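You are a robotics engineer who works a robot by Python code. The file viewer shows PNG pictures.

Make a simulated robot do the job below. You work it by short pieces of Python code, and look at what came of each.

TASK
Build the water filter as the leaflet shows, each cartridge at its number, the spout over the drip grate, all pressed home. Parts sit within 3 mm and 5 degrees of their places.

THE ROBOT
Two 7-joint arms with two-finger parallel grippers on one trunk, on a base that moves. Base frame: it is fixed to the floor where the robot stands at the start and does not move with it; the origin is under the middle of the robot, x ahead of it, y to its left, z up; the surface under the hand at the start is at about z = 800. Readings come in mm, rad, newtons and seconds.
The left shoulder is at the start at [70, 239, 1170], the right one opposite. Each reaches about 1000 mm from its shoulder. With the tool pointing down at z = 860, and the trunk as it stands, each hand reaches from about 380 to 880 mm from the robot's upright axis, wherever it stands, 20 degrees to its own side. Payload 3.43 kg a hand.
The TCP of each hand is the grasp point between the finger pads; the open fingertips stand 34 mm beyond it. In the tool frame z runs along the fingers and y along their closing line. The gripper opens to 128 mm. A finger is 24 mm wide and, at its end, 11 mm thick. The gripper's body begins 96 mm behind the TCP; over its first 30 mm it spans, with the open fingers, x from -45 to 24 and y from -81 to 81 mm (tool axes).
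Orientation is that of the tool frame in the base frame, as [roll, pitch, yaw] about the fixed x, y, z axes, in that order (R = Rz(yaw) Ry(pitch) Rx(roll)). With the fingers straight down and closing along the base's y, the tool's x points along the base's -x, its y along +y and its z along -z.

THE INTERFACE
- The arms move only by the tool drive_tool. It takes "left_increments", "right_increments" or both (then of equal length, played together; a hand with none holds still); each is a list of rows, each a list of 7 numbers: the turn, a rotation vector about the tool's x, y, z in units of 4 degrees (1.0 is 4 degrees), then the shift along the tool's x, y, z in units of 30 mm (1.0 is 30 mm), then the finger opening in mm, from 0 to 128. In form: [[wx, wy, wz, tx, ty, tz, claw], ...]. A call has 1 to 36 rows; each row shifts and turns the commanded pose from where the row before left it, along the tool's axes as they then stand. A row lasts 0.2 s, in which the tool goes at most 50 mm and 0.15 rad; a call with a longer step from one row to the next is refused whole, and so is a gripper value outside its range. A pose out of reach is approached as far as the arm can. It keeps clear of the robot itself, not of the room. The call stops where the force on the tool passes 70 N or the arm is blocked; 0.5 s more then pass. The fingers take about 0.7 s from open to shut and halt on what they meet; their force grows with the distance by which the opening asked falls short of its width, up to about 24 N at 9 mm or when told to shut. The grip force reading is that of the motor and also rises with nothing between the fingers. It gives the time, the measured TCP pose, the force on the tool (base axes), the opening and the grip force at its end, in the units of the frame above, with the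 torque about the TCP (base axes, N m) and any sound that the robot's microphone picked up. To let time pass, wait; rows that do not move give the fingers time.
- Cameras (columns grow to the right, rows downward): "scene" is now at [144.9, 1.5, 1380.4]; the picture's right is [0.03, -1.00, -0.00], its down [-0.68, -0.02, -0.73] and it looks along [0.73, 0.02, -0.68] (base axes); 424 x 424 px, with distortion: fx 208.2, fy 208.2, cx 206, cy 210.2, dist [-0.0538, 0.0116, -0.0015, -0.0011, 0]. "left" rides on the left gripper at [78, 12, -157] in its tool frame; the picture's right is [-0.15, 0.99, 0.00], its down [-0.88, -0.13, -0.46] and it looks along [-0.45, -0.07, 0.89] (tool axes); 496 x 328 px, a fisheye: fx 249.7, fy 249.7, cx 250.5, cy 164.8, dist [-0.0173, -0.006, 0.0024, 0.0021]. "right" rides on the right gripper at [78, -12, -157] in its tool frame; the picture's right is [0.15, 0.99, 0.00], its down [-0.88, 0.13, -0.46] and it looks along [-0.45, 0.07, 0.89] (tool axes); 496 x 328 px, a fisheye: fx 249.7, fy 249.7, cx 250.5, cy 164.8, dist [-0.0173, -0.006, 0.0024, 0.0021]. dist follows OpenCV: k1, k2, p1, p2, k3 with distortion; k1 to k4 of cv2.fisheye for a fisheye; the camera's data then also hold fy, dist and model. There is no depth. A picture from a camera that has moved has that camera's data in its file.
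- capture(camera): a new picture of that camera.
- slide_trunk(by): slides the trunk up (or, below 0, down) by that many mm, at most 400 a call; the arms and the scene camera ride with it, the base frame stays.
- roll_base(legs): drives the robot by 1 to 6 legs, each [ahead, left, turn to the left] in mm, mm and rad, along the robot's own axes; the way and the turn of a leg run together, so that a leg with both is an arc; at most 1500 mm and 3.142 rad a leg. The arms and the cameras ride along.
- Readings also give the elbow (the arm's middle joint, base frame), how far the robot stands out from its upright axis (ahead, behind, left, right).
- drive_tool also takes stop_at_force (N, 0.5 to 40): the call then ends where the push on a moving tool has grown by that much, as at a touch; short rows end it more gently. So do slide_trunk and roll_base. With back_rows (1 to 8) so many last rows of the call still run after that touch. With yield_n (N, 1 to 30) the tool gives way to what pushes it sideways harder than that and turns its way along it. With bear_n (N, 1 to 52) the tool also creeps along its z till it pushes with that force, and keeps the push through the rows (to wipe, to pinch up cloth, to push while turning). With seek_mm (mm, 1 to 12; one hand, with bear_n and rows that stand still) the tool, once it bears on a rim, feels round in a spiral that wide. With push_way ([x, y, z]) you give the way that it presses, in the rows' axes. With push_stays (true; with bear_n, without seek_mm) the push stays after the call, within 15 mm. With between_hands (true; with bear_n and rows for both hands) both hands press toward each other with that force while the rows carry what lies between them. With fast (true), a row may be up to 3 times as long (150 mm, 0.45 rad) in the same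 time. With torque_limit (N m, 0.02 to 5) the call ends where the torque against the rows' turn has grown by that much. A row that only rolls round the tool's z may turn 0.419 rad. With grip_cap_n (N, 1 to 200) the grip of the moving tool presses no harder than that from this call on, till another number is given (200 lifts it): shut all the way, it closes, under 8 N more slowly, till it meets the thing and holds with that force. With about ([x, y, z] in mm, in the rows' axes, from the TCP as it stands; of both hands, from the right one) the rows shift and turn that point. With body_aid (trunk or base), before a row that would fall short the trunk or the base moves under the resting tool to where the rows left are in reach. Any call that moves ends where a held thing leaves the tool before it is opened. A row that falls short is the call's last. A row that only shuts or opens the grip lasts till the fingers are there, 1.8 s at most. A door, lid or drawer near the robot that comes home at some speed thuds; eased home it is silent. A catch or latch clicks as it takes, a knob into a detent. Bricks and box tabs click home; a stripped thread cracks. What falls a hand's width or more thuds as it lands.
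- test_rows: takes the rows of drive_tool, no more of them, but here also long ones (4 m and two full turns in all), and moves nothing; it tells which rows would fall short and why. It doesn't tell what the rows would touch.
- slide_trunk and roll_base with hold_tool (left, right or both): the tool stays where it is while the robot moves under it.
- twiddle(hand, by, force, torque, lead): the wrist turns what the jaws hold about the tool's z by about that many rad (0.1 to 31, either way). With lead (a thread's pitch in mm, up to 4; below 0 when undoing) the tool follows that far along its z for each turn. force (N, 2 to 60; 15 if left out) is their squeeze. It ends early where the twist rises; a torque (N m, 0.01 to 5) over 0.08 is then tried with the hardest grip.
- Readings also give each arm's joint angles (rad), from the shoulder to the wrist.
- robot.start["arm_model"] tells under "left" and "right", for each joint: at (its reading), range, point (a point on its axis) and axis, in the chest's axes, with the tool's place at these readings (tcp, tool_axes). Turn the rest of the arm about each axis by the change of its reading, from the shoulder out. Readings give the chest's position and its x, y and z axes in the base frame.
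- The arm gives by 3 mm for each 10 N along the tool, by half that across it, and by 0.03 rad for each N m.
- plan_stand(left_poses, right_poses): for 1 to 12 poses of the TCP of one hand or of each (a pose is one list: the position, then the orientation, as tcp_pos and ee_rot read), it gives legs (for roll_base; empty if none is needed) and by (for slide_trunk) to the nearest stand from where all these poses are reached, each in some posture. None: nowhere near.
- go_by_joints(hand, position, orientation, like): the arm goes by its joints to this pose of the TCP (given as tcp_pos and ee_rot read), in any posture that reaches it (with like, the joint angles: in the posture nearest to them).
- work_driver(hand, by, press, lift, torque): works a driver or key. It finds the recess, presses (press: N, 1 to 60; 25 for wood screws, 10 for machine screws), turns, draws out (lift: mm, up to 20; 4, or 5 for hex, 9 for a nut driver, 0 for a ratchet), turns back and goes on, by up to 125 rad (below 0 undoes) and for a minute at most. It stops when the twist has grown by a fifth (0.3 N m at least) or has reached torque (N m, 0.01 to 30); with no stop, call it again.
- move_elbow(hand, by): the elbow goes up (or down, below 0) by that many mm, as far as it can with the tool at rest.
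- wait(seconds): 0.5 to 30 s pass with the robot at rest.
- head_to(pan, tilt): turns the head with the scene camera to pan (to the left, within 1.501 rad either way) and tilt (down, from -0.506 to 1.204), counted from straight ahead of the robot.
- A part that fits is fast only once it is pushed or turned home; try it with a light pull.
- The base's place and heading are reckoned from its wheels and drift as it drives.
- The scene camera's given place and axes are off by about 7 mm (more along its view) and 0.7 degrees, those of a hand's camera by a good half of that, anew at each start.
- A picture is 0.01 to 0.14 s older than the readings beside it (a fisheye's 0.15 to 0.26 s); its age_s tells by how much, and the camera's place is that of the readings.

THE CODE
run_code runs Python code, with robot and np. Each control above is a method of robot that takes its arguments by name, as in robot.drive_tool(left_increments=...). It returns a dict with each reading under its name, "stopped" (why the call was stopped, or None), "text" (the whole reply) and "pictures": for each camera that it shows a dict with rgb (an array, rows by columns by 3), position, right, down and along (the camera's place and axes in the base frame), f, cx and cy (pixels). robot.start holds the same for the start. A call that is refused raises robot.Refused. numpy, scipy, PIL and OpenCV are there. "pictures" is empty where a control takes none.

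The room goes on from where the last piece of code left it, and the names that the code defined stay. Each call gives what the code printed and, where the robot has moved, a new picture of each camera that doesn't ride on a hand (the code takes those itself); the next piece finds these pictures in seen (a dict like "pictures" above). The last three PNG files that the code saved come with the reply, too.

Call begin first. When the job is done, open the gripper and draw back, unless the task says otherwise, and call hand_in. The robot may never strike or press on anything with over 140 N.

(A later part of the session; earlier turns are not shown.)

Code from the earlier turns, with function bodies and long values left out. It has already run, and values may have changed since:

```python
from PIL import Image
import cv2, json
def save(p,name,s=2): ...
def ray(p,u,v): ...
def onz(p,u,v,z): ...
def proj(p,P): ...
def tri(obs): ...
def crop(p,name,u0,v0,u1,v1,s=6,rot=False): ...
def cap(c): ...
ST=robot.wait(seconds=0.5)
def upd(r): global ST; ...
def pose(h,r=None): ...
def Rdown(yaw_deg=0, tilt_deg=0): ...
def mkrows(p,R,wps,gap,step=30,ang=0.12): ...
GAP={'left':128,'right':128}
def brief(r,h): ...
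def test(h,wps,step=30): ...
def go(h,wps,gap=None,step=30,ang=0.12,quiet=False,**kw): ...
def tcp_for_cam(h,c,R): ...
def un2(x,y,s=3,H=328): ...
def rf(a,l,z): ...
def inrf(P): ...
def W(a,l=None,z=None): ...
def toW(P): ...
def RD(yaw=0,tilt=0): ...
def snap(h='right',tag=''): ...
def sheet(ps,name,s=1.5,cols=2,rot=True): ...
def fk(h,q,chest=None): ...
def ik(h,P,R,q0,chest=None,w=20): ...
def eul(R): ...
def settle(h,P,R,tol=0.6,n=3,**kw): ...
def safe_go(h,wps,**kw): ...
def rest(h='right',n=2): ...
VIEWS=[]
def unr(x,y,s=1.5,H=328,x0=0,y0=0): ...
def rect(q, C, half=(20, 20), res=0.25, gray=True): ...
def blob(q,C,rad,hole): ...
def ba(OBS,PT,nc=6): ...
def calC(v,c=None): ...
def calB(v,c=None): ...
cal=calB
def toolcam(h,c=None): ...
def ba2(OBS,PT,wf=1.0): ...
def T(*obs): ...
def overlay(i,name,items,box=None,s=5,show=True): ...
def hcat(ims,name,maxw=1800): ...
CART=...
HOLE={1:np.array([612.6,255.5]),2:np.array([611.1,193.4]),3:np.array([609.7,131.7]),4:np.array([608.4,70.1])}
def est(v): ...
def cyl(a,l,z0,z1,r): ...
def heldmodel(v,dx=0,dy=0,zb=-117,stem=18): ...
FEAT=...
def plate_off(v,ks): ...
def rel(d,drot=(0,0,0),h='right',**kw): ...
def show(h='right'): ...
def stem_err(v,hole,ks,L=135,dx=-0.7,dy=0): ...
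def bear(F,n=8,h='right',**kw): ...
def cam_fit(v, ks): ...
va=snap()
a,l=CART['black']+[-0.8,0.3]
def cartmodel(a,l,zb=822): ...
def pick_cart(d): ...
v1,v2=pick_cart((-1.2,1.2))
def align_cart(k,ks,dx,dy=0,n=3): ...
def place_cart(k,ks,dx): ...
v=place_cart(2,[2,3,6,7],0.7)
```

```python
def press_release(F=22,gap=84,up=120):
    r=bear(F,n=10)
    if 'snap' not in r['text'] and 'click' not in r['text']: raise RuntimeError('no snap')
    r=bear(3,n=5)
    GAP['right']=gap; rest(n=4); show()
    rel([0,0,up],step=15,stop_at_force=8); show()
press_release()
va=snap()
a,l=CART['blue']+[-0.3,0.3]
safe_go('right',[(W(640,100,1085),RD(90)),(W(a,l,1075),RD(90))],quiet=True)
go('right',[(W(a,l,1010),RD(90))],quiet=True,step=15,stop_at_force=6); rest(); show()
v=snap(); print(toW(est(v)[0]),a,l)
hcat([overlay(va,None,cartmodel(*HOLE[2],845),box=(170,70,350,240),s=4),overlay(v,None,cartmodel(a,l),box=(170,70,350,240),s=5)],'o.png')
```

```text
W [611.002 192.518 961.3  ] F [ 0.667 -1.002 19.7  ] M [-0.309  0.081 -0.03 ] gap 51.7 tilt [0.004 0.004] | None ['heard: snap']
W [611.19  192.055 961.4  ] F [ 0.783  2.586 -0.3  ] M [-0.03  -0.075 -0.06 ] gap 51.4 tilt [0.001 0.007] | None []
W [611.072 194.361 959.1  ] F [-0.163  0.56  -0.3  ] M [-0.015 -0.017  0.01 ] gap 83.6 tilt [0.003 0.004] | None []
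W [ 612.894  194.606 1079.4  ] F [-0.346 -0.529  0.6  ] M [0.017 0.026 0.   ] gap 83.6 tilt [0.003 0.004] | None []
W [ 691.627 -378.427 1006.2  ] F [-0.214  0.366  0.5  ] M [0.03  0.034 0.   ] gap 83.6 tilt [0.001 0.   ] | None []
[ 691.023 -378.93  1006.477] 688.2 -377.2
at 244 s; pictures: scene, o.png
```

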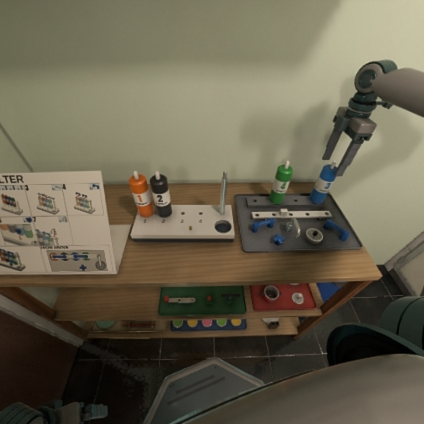

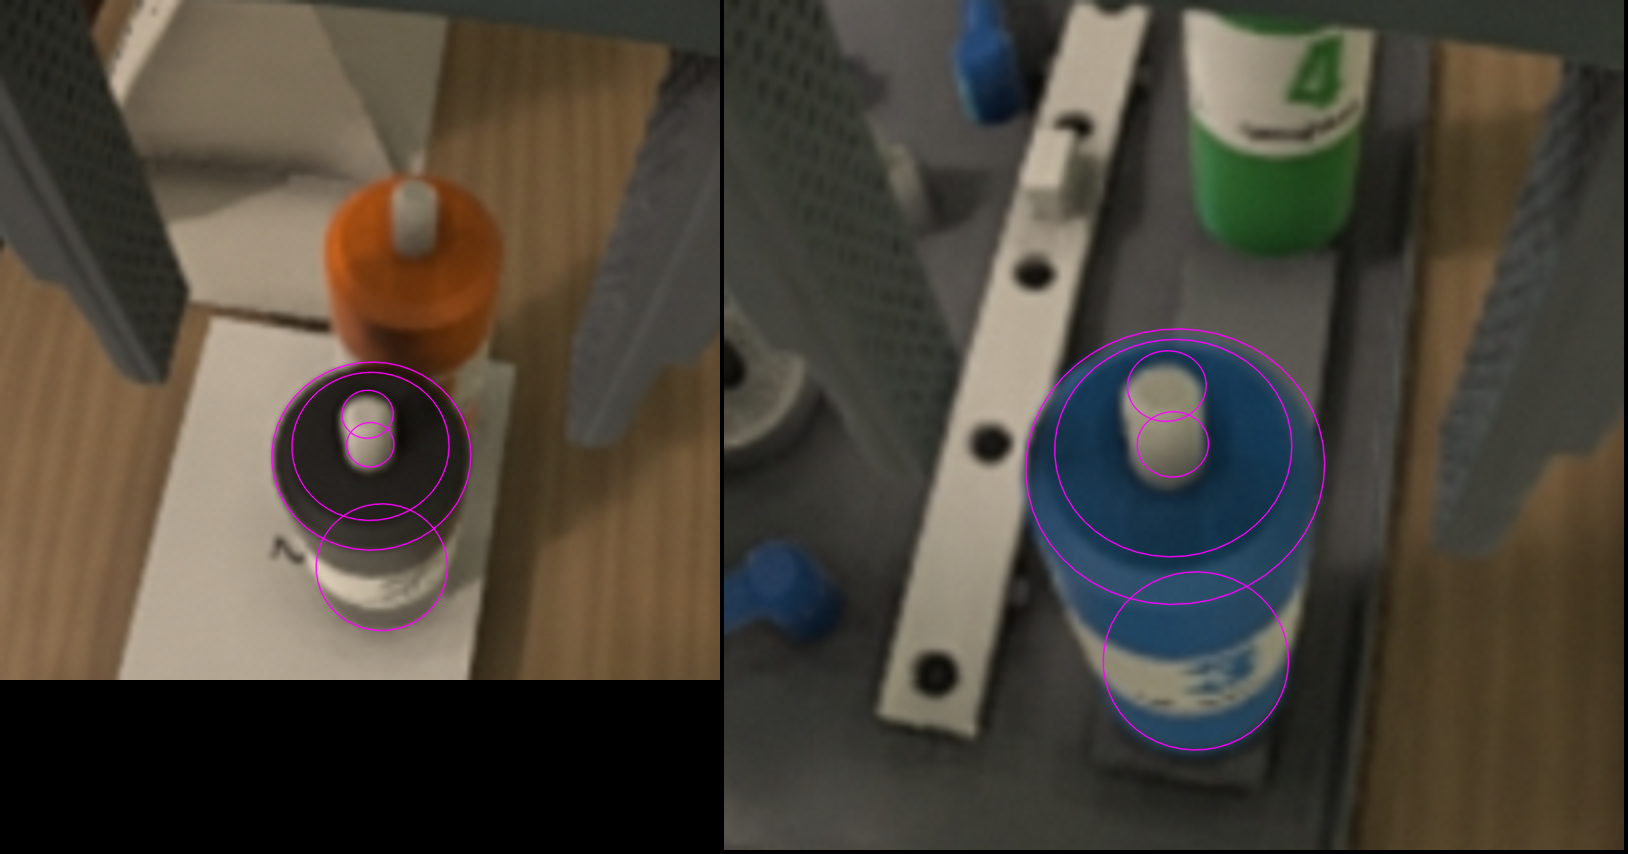

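```python
v1,v2=pick_cart((-3.2,-0.2))
hcat([overlay(v,None,heldmodel(v,zb=-114),box=(160,70,360,260),s=4) for v in (v1,v2)],'o.png')
```

```text
W [ 686.287 -378.678  939.2  ] F [ 0.066 -0.534  0.4  ] M [-0.003 -0.01   0.02 ] gap 83.6 tilt [0.001 0.   ] | None []
W [ 685.921 -378.892  939.6  ] F [ 0.275 -1.313  1.1  ] M [-0.062 -0.077  0.   ] gap 51.5 tilt [0.002 0.   ] | None []
W [ 687.769 -378.55   976.   ] F [-0.244 -0.143 -2.5  ] M [-0.024  0.027 -0.02 ] gap 51.5 tilt [-0.002  0.002] | None []
W [ 688.751 -379.532 1062.5  ] F [-0.652  0.275 -2.6  ] M [ 0.007 -0.012  0.   ] gap 51.5 tilt [-0.002  0.002] | None []
at 253 s; pictures: scene, o.png
```

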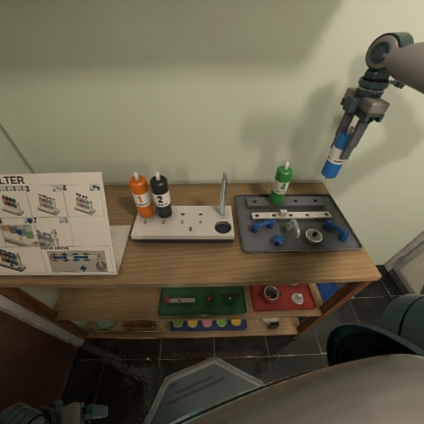

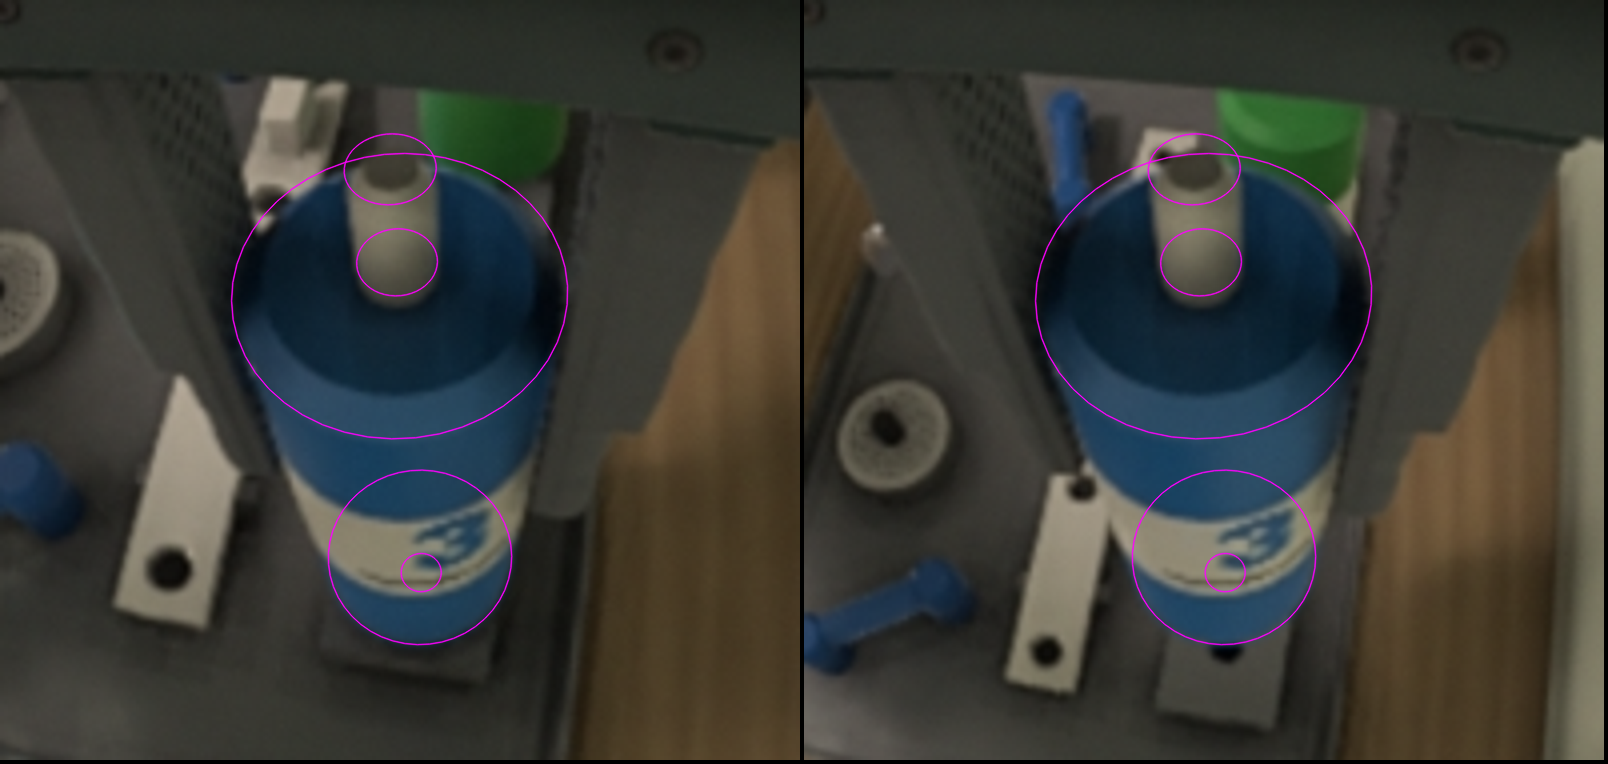

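```python
v=place_cart(3,[3,7],0.4)
overlay(v,'o.png',heldmodel(v,zb=-114)+[('c',*f,7) for f in FEAT[2:4]],box=(140,0,400,260),s=3)
```

```text
W [609.489 133.257 996.8  ] F [-0.122 -0.071 -1.6  ] M [-0.017 -0.026 -0.03 ] gap 51.5 tilt [-0.003 -0.007] | None []
err [0.597 0.381] off [ 0.047 -0.033] [609.15  131.286 861.44 ]
right t 270.4 pos [544.1 155.3 973.5] rot [-3.139 -0.005 -1.312] F [1.8, -0.1, -3.4] M [0.05, -0.15, 0.03] gap 51.5 gf 23.5 elb [557.5, -181.1, 1263.9] stop stopped in row 19 (right hand): the force on the tool changed by as much as was asked; the commanded pose now lies on the row's line, as far along as the tool got
    ["right joints allow a turn about the tool's z of: [3.316, -2.793]", "stopped in row 19 (right hand): the force on the tool changed by as much as was asked; the commanded pose now lies on the row's line, as far along as the tool got"]
W [608.496 133.414 973.5  ] F [ 1.715 -0.554 -3.4  ] M [ 0.01  -0.158  0.03 ] gap 51.5 tilt [ 0.003 -0.005] | stopped in row 19 (right hand): the force on the tool changed by as much as was asked; the commanded pose now lies on the row's line, as far along as the tool got []
(array([-0.273, -0.732]), array([ 0.063, -0.239]), array([610.035, 132.193, 837.506]))
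at 270 s; pictures: scene, o.png
```

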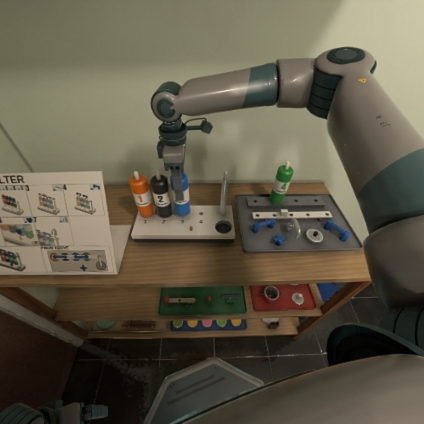

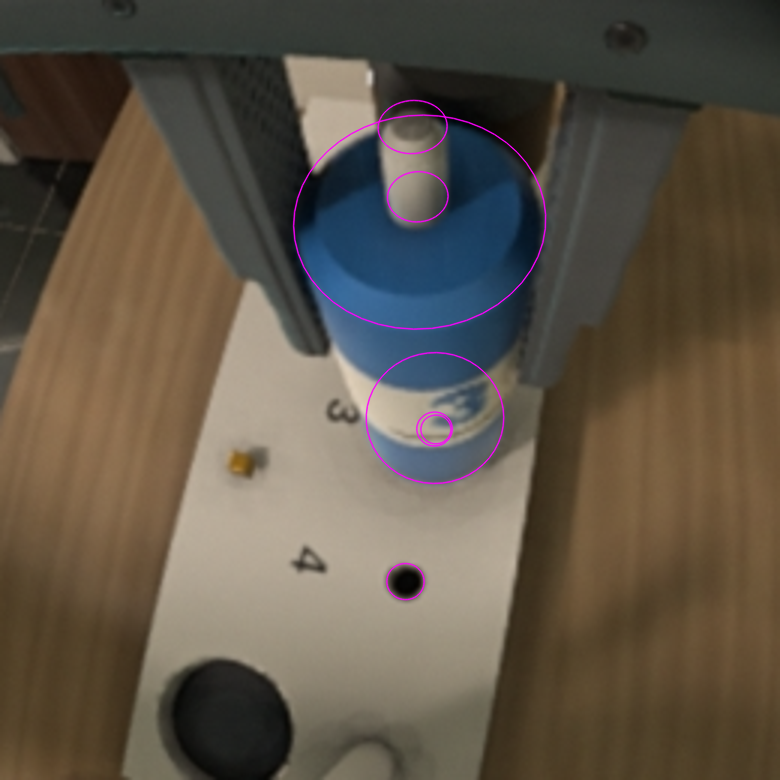

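```python
press_release()
va=snap()
a,l=CART['green']+[-0.3,-0.3]
safe_go('right',[(W(640,50,1085),RD(90)),(W(a,l,1075),RD(90))],quiet=True); rest()
go('right',[(W(a,l,1010),RD(90))],quiet=True,step=15,stop_at_force=6); rest(); show()
v=snap(); print(toW(est(v)[0]),a,l)
hcat([overlay(va,None,cartmodel(*HOLE[3],845),box=(170,70,350,240),s=4),overlay(v,None,cartmodel(a,l),box=(170,70,350,240),s=5)],'o.png')
```

```text
W [609.392 133.282 963.8  ] F [ 2.633 -4.931 20.2  ] M [-0.215 -0.15   0.03 ] gap 51.5 tilt [ 0.007 -0.006] | None ['heard: snap']
W [609.585 133.231 963.8  ] F [ 2.993 -1.2    0.4  ] M [-0.085 -0.246  0.04 ] gap 51.5 tilt [ 0.006 -0.008] | None []
W [609.244 133.114 963.9  ] F [ 0.555 -0.249 -0.5  ] M [-0.041  0.    -0.01 ] gap 83.4 tilt [ 0.006 -0.01 ] | None []
W [ 609.54  133.45 1081.4 ] F [-0.463 -0.188 -0.1  ] M [-0.012 -0.007  0.01 ] gap 83.4 tilt [ 0.005 -0.001] | None []
W [ 688.74  -219.059 1010.5  ] F [ 0.071 -0.122  0.5  ] M [-0.015 -0.017  0.01 ] gap 83.4 tilt [-0.005 -0.   ] | None []
[ 688.357 -219.002 1010.073] 688.7 -219.60000000000002
at 289 s; pictures: scene, o.png
```

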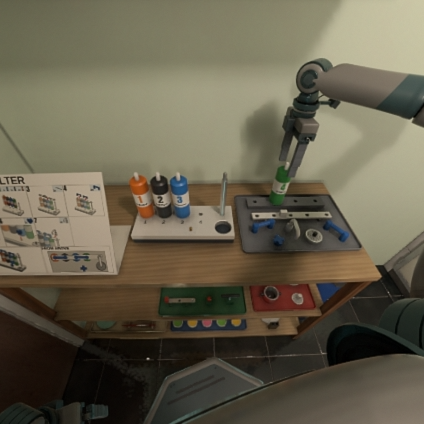

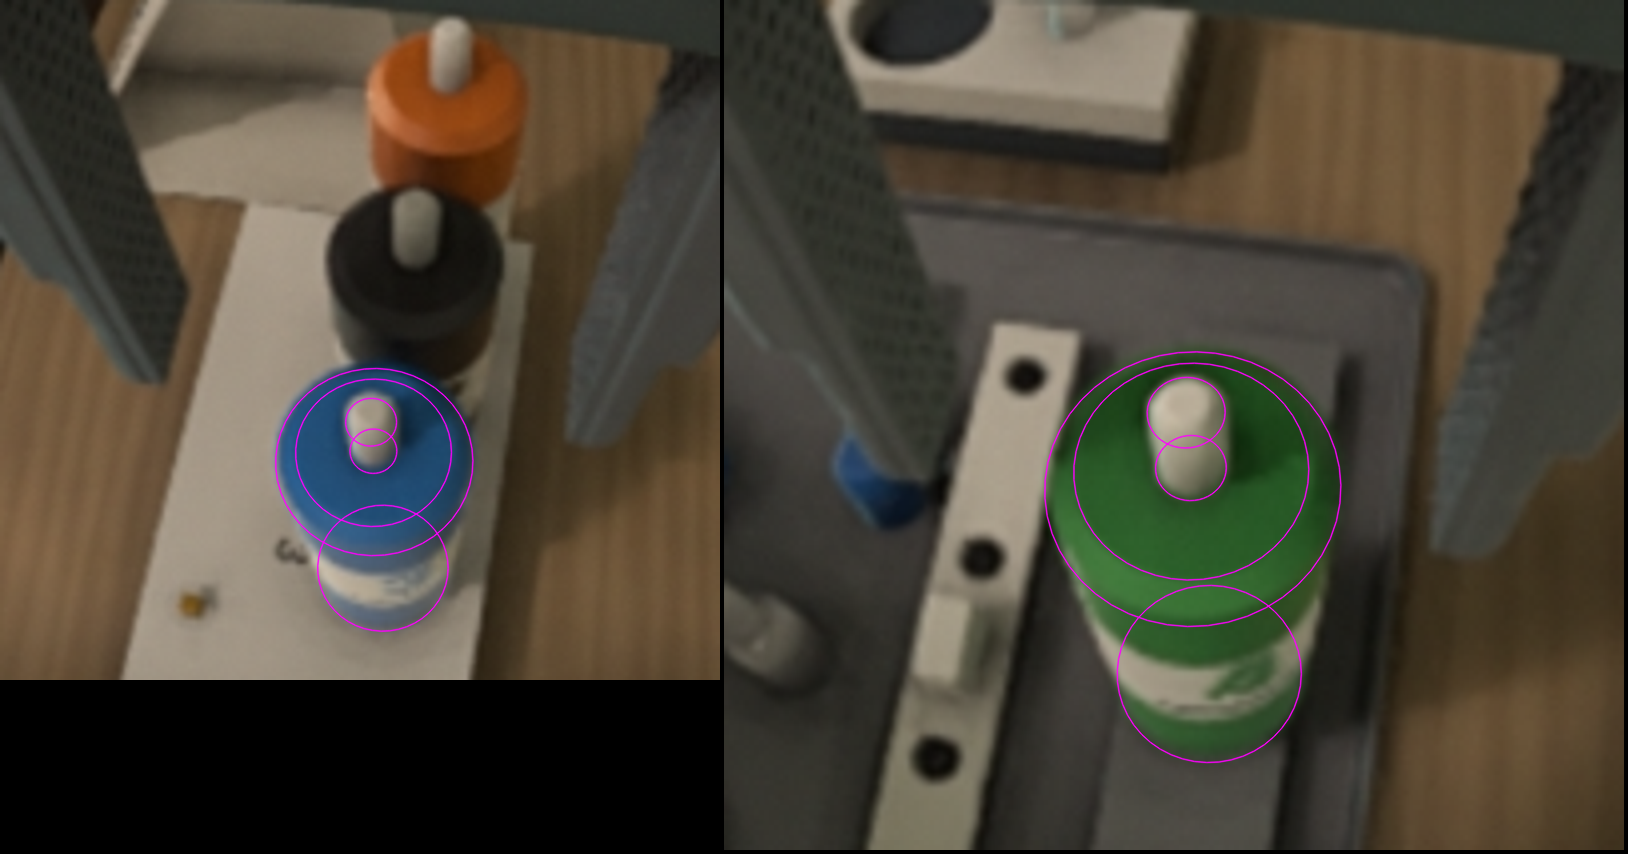

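```python
v1,v2=pick_cart((0.3,-0.4))
hcat([overlay(v,None,heldmodel(v,zb=-114),box=(160,70,360,260),s=4) for v in (v1,v2)],'o.png')
def rimg(v,a,l,z,half=(40,40),res=0.2,circles=(),grid=10):
    v=VIEWS[v] if isinstance(v,int) else v
    im,A,L=rect(cal(v),W(a,l,z),half,res,gray=False); im=np.ascontiguousarray(im.astype(np.uint8))
    def px(aa,ll): return (int(round((half[1]-(ll-l))/res*16)),int(round((half[0]-(aa-a))/res*16)))
    for (aa,ll,r) in circles: cv2.circle(im,px(aa,ll),int(r/res*16),(255,0,255),1,cv2.LINE_AA,4)
    cv2.drawMarker(im,(int(half[1]/res),int(half[0]/res)),(0,255,0),cv2.MARKER_CROSS,14,1)
    return Image.fromarray(im)
hcat([rimg(i,548,-5,845,circles=[(548,-5,27)]) for i in [0,5,6,7,8,9,15,16]],'w.png')
```

```text
W [ 689.524 -220.402  936.5  ] F [-0.575  0.565  0.8  ] M [-0.022 -0.005  0.03 ] gap 83.4 tilt [-0.001  0.   ] | None []
W [ 689.168 -219.791  936.2  ] F [-1.064  0.28   0.2  ] M [0.    0.041 0.02 ] gap 51.8 tilt [0.004 0.002] | None []
W [ 690.124 -218.906  972.7  ] F [ 1.038 -0.376 -2.5  ] M [-0.017  0.015 -0.02 ] gap 51.8 tilt [0.004 0.002] | None []
W [ 691.392 -218.411 1060.6  ] F [ 0.366  0.214 -2.8  ] M [-0.022 -0.005 -0.01 ] gap 51.8 tilt [-0.006 -0.001] | None []
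at 298 s; pictures: scene, o.png, w.png
```

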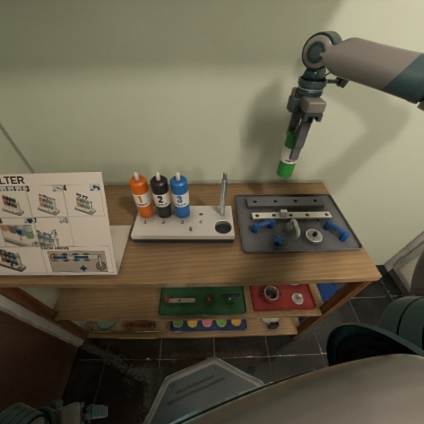

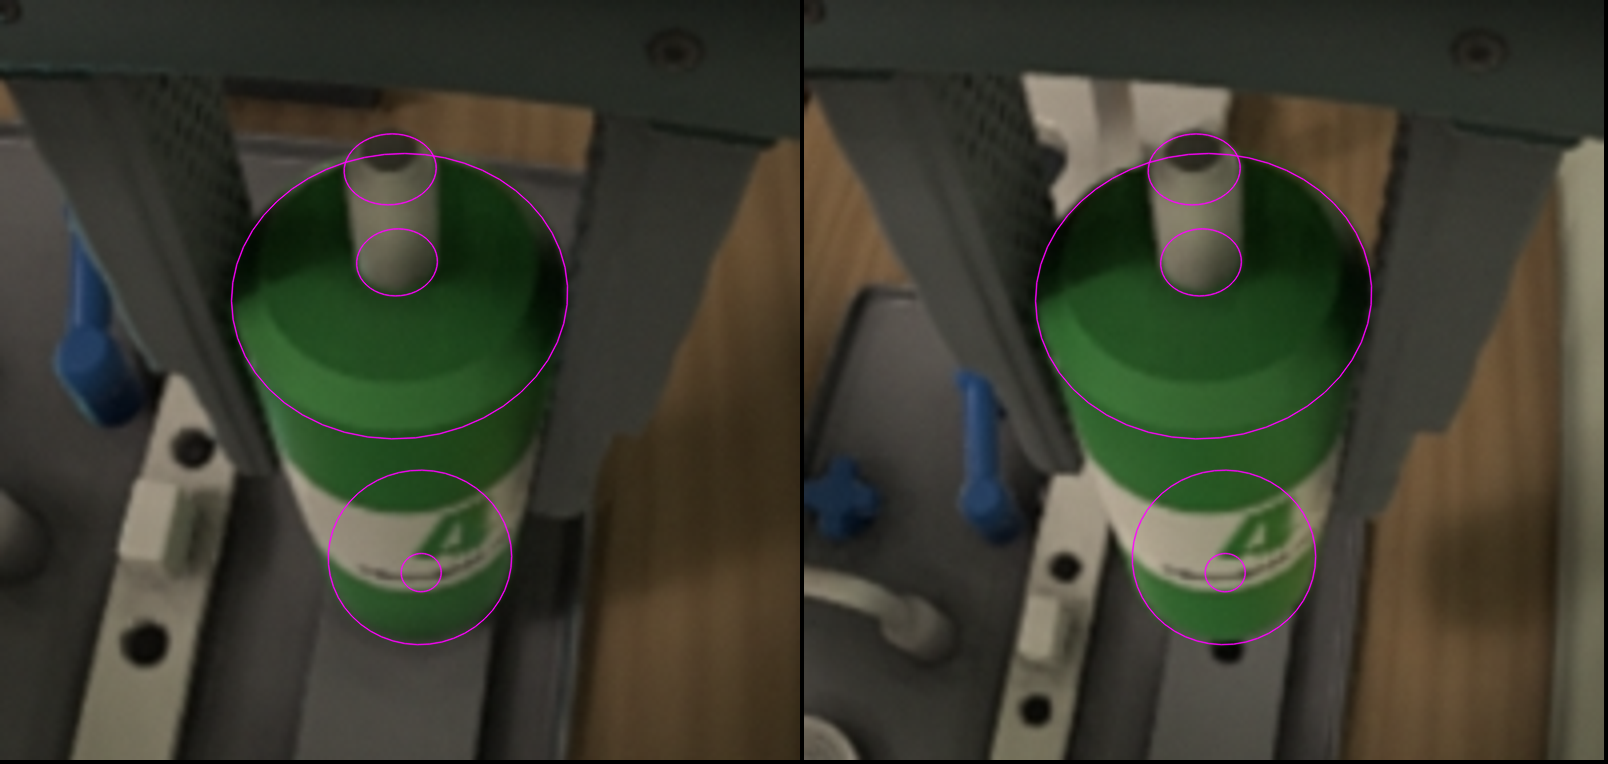

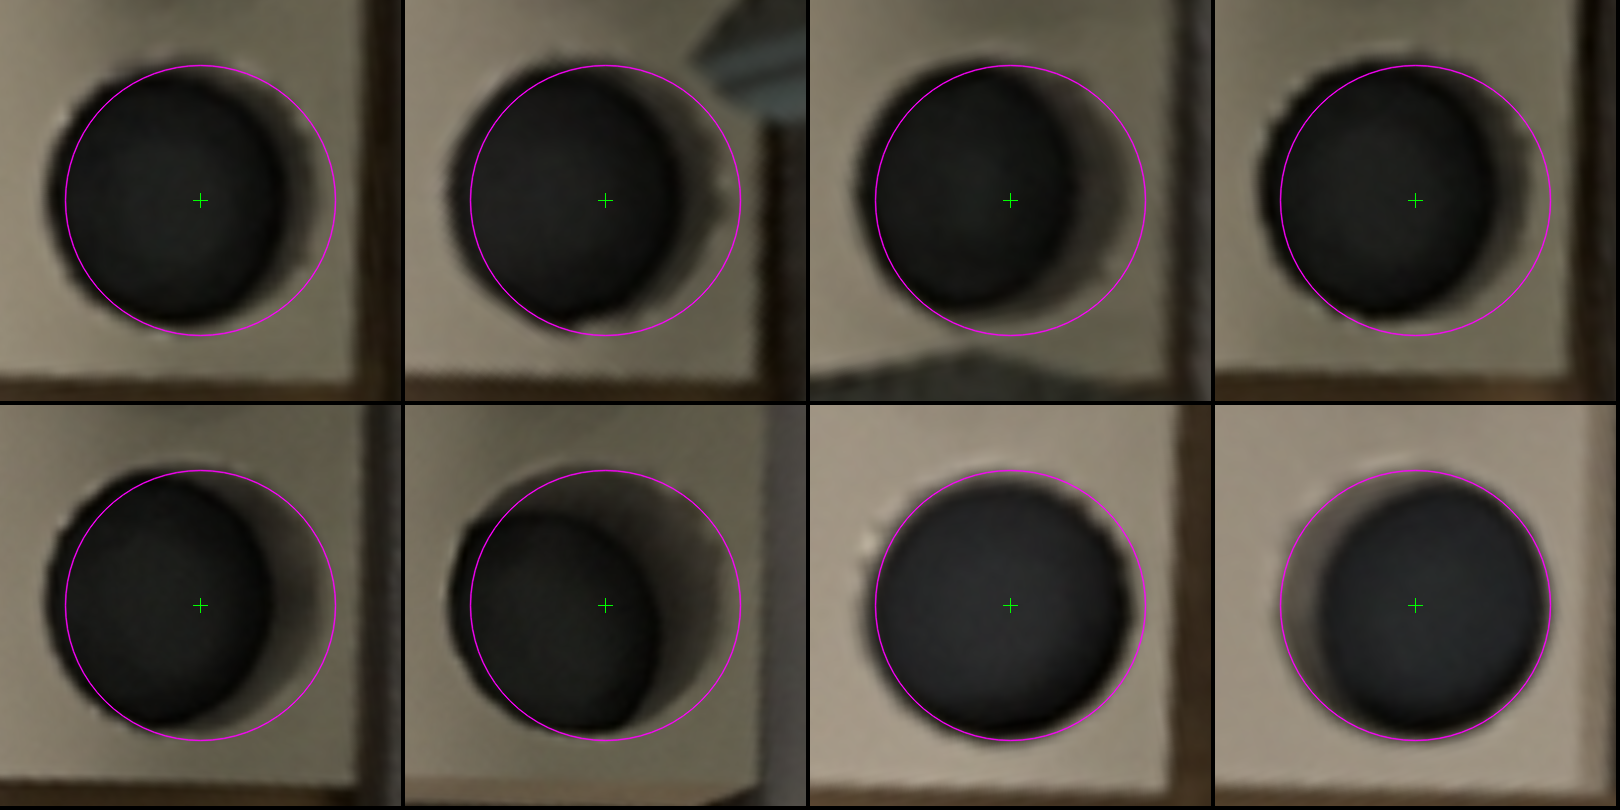

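```python
k=4; dx=-0.7; tgt=HOLE[k]+[0,dx]; p=toW(pose('right')[0])
safe_go('right',[(W(515,p[1],1063),RD(90)),(W(515,68,1063),RD(90))],quiet=True); rest()
r=go('right',[(W(tgt[0],tgt[1]-1,1050),RD(90)),(W(*tgt,995),RD(90))],quiet=True,step=10,stop_at_force=5); rest(); show()
v=snap(); p,R=est(v); print(toW(p+R@[dx,0,135]),HOLE[4])
hcat([overlay(v,None,heldmodel(v,zb=-114)+[('c',*FEAT[3],7),('c',548.5,-2.5,845,27.5),('c',608.2,-3.6,845,10)],box=(160,20,400,260),s=4),rimg(v,548.5,-2.5,845,circles=[(548.5,-2.5,27.5)])],'o.png')
```

```text
W [606.996  67.118 995.9  ] F [ 0.88   0.596 -3.2  ] M [ 0.029 -0.008  0.04 ] gap 51.5 tilt [0.002 0.   ] | None []
[607.105  67.479 860.32 ] [608.4  70.1]
at 310 s; pictures: scene, o.png
```

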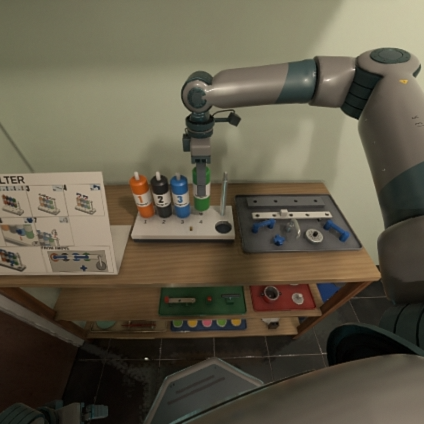

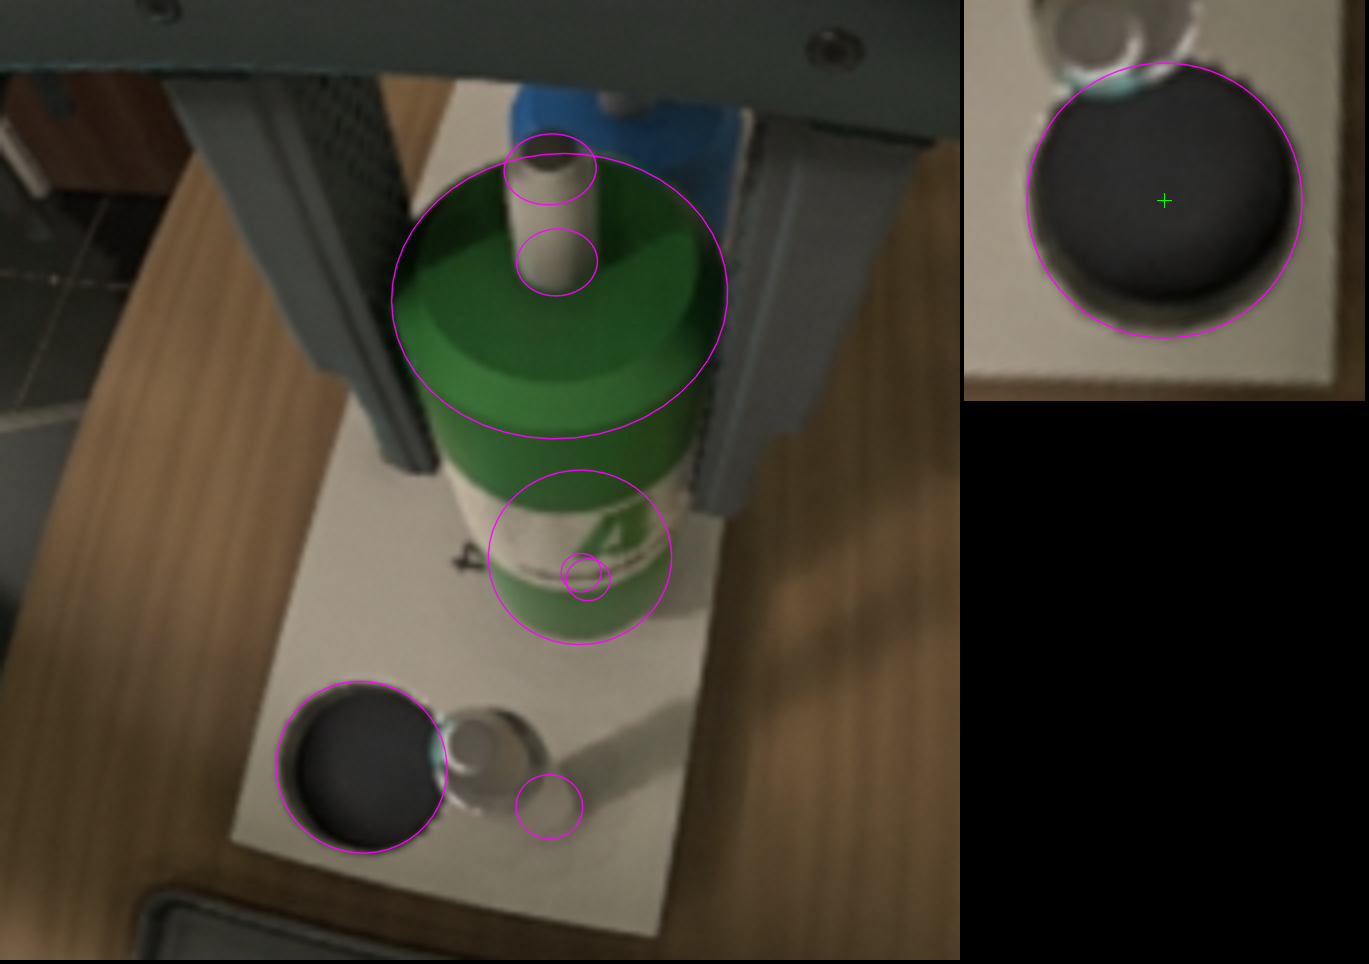

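```python
rel([1.2,2.4,-2]); rest(); v=snap(); p,R=est(v); s=toW(p+R@[dx,0,135]); e=HOLE[4]-s[:2]; print(s,e)
z=toW(pose('right')[0])[2]
rel([e[0]*0.6,e[1]*0.6,-3]); 
rel([0,0,963-z],step=1.5,stop_at_force=4); show()
v=snap(); p,R=est(v); print(toW(p+R@[dx,0,135]))
if toW(p)[2]<973: press_release()
```

```text
[607.842  68.858 858.011] [0.558 1.242]
right t 315.8 pos [558.7  93.1 968.6] rot [-3.137 -0.003 -1.311] F [-0.8, 1.1, -4.4] M [0.06, -0.07, 0.01] gap 51.5 gf 23.3 elb [566.8, -240.4, 1257.6] stop stopped in row 17 (right hand): the force on the tool changed by as much as was asked; the commanded pose now lies on the row's line, as far along as the tool got
    ["right joints allow a turn about the tool's z of: [3.142, -2.793]", "stopped in row 17 (right hand): the force on the tool changed by as much as was asked; the commanded pose now lies on the row's line, as far along as the tool got"]
W [606.807  69.546 968.6  ] F [-0.494  1.267 -4.4  ] M [ 0.04  -0.083  0.01 ] gap 51.5 tilt [ 0.005 -0.003] | stopped in row 17 (right hand): the force on the tool changed by as much as was asked; the commanded pose now lies on the row's line, as far along as the tool got []
[608.011  69.905 834.015]
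W [607.789  70.529 960.4  ] F [ 0.378 -2.891 20.8  ] M [-0.113  0.123 -0.01 ] gap 51.5 tilt [ 0.005 -0.005] | None ['heard: snap']
W [607.957  70.381 960.3  ] F [ 1.364  0.469 -0.7  ] M [-0.02  -0.036  0.01 ] gap 51.5 tilt [ 0.003 -0.006] | None []
W [607.585  71.719 958.4  ] F [0.056 0.606 0.   ] M [ 0.014 -0.024  0.01 ] gap 83.6 tilt [0.004 0.002] | None []
W [ 608.002   72.127 1077.3  ] F [ 0.606 -0.056  0.   ] M [-0.012 -0.007  0.04 ] gap 83.6 tilt [0.005 0.003] | None []
at 326 s; pictures: scene
```

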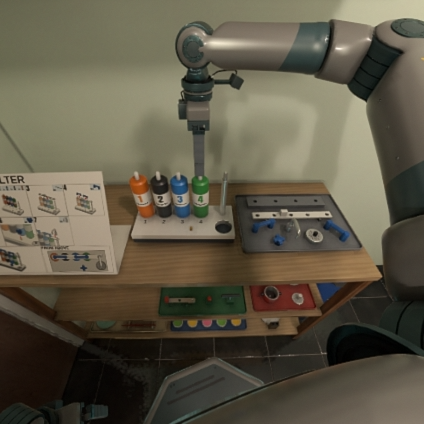

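```python
GAP['right']=128
n0=len(VIEWS)
for P,Rq in [(W(610,190,1090),RD(90)),(W(630,130,1080),RD(0)),(W(610,90,1090),RD(-75)),(W(620,30,1080),RD(0))]:
    safe_go('right',[(P,Rq)],quiet=True); rest(n=3); print(len(VIEWS),toW(pose('right')[0])); snap()
sheet(VIEWS[-4:],'s.png')
safe_go('right',[(W(600,-200,1070),RD(0))],quiet=True)
for P,Rq in [(W(600,-200,950),RD(0)),(W(600,-330,950),RD(0)),(W(580,-260,950),RD(90)),(W(560,-160,950),RD(90))]:
    safe_go('right',[(P,Rq)],quiet=True); rest(n=3); print(len(VIEWS),toW(pose('right')[0])); snap()
sheet(VIEWS[-4:],'s2.png')
```

```text
51 [ 609.883  190.228 1088.8  ]
52 [ 630.379  129.731 1082.3  ]
53 [ 609.381   89.962 1089.3  ]
54 [ 619.397   27.36  1080.9  ]
55 [ 599.178 -199.863  948.2  ]
56 [ 601.042 -331.252  950.4  ]
57 [ 576.857 -258.826  949.4  ]
58 [ 560.573 -158.699  949.9  ]
at 352 s; pictures: scene, s.png, s2.png
```

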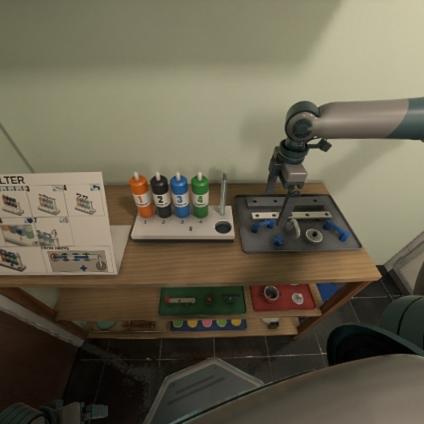

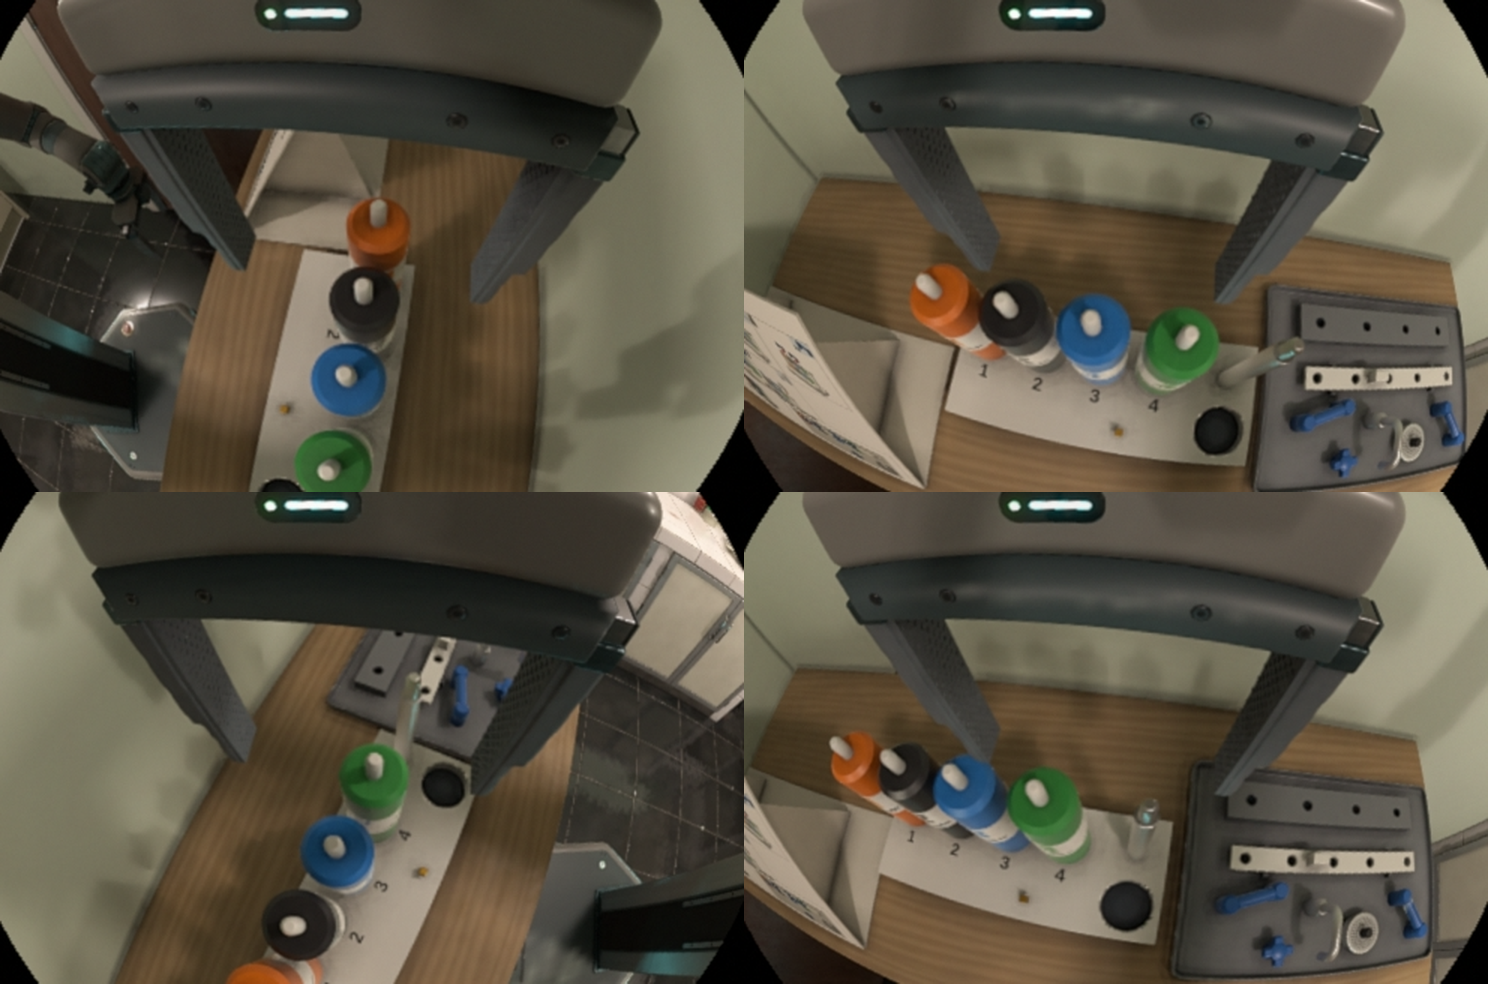

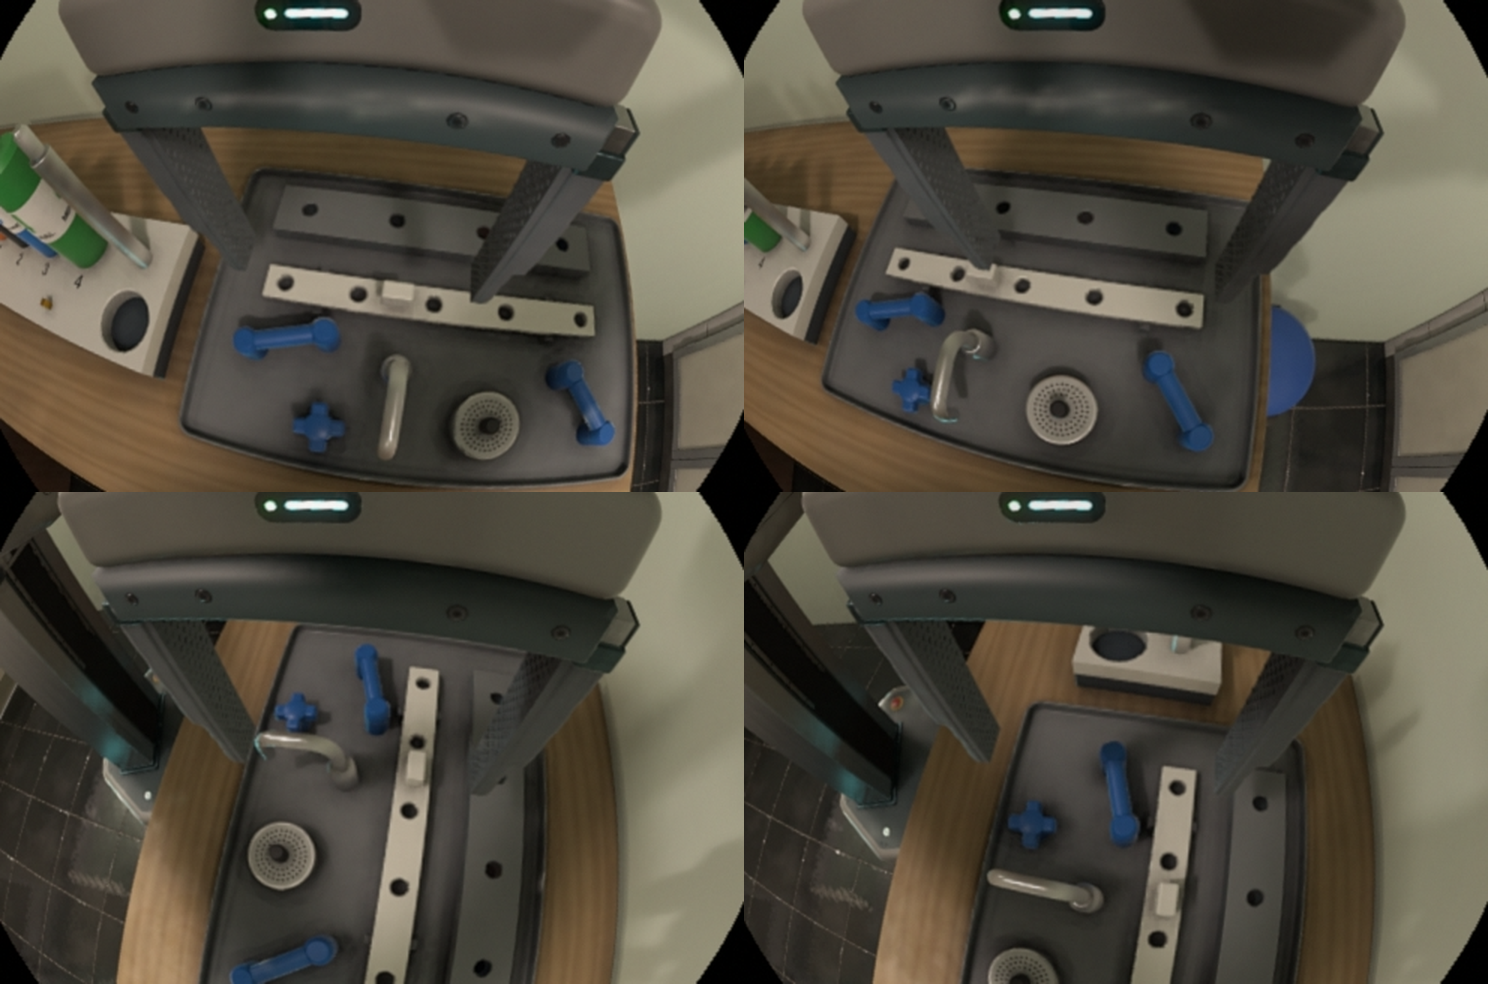

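```python
for P,Rq in [(W(540,-200,990),RD(30,10)),(W(500,-200,915),RD(0,45)),(W(510,-320,900),RD(0,45))]:
    safe_go('right',[(P,Rq)],quiet=True); rest(n=3); print(len(VIEWS),toW(pose('right')[0])); snap()
crop(VIEWS[60],'a.png',100,0,400,200,5,rot=True); crop(VIEWS[61],'b.png',100,0,400,200,5,rot=True)
print('stems')
print(T((51,379,205),(52,923,280),(54,836,740)),T((51,363,286),(52,1000,299),(53,290,925),(54,886,755)),T((51,345,375),(52,1090,317),(53,332,843),(54,949,770)),T((51,327,470),(52,1191,332),(53,374,759),(54,1032,787)),T((52,1299,343),(53,414,679),(54,1150,805),(55,20,131)))
BH=[T((55,285,283),(56,904,263),(57,423,683),(58,1177,787)),T((55,358,294),(56,958,274),(57,417,743),(58,1168,861)),T((55,434,304),(56,1022,286),(57,409,810),(58,1157,939)),T((55,506,313),(56,1094,297),(57,399,887)),T((55,580,319),(56,1185,309),(57,385,978))]
print(BH)
```

```text
59 [ 538.71  -199.791  989.2  ]
right hand would fall short: row 3, 4, 5, 6 (row 3: joint 4 at its end (1 is at the shoulder); short by 8.0 mm and 0.07 rad; the last pose is in reach with the trunk moved by 150.0 mm; with body_aid the robot looks for a place from which the rows are in reach)
Traceback (most recent call last):
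  File "code47", line 3, in <module>
    safe_go('right',[(P,Rq)],quiet=True); rest(n=3); print(len(VIEWS),toW(pose('right')[0])); snap()
    ~~~~~~~^^^^^^^^^^^^^^^^^^^^^^^^^^^^^
  File "code21", line 12, in safe_go
    if 'short' in t['text']: print(t['text']); raise RuntimeError('short')
                                               ^^^^^^^^^^^^^^^^^^^^^^^^^^^
RuntimeError: short
at 355 s; pictures: scene
```

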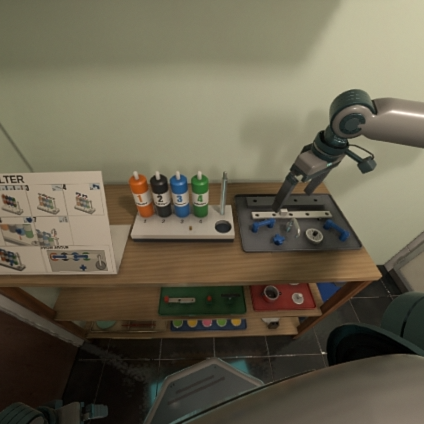

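```python
for P,Rq in [(W(570,-300,960),RD(90,20)),(W(560,-300,890),RD(90,42))]:
    safe_go('right',[(P,Rq)],quiet=True); rest(n=3); print(len(VIEWS),toW(pose('right')[0])); snap()
crop(VIEWS[61],'a.png',100,0,400,200,5,rot=True)
print('stems')
print(T((51,379,205),(52,923,280),(54,836,740)),T((51,363,286),(52,1000,299),(53,290,925),(54,886,755)),T((51,345,375),(52,1090,317),(53,332,843),(54,949,770)),T((51,327,470),(52,1191,332),(53,374,759),(54,1032,787)),T((52,1299,343),(53,414,679),(54,1150,805),(55,20,131)))
BH=[T((55,285,283),(56,904,263),(57,423,683),(58,1177,787)),T((55,358,294),(56,958,274),(57,417,743),(58,1168,861)),T((55,434,304),(56,1022,286),(57,409,810),(58,1157,939)),T((55,506,313),(56,1094,297),(57,399,887)),T((55,580,319),(56,1185,309),(57,385,978))]
print(BH)
hcat([rimg(i,616.3,-263,820,half=(25,150),res=0.2,circles=[(b[0][0],b[0][1],7) for b in BH]) for i in [55,56,57,58]],'b.png')
```

```text
60 [ 570.911 -301.517  961.7  ]
61 [ 560.227 -300.467  890.1  ]
stems
(array([ 614.8,  256.2, 1016.3]), np.float64(1.5)) (array([ 611.6,  192. , 1018.5]), np.float64(1.6)) (array([ 610. ,  133.5, 1018.2]), np.float64(1.4)) (array([ 608.5,   72. , 1019.1]), np.float64(2.7)) (array([ 608.3,   -4. , 1014.8]), np.float64(1.7))
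[(array([ 616.1, -134.1,  820.9]), np.float64(0.8)), (array([ 615.9, -195.4,  819.4]), np.float64(0.8)), (array([ 615.2, -256.8,  821.1]), np.float64(0.9)), (array([ 615. , -318.5,  821.8]), np.float64(0.5)), (array([ 615.2, -391.2,  821.6]), np.float64(1.3))]
at 360 s; pictures: scene, a.png, b.png
```

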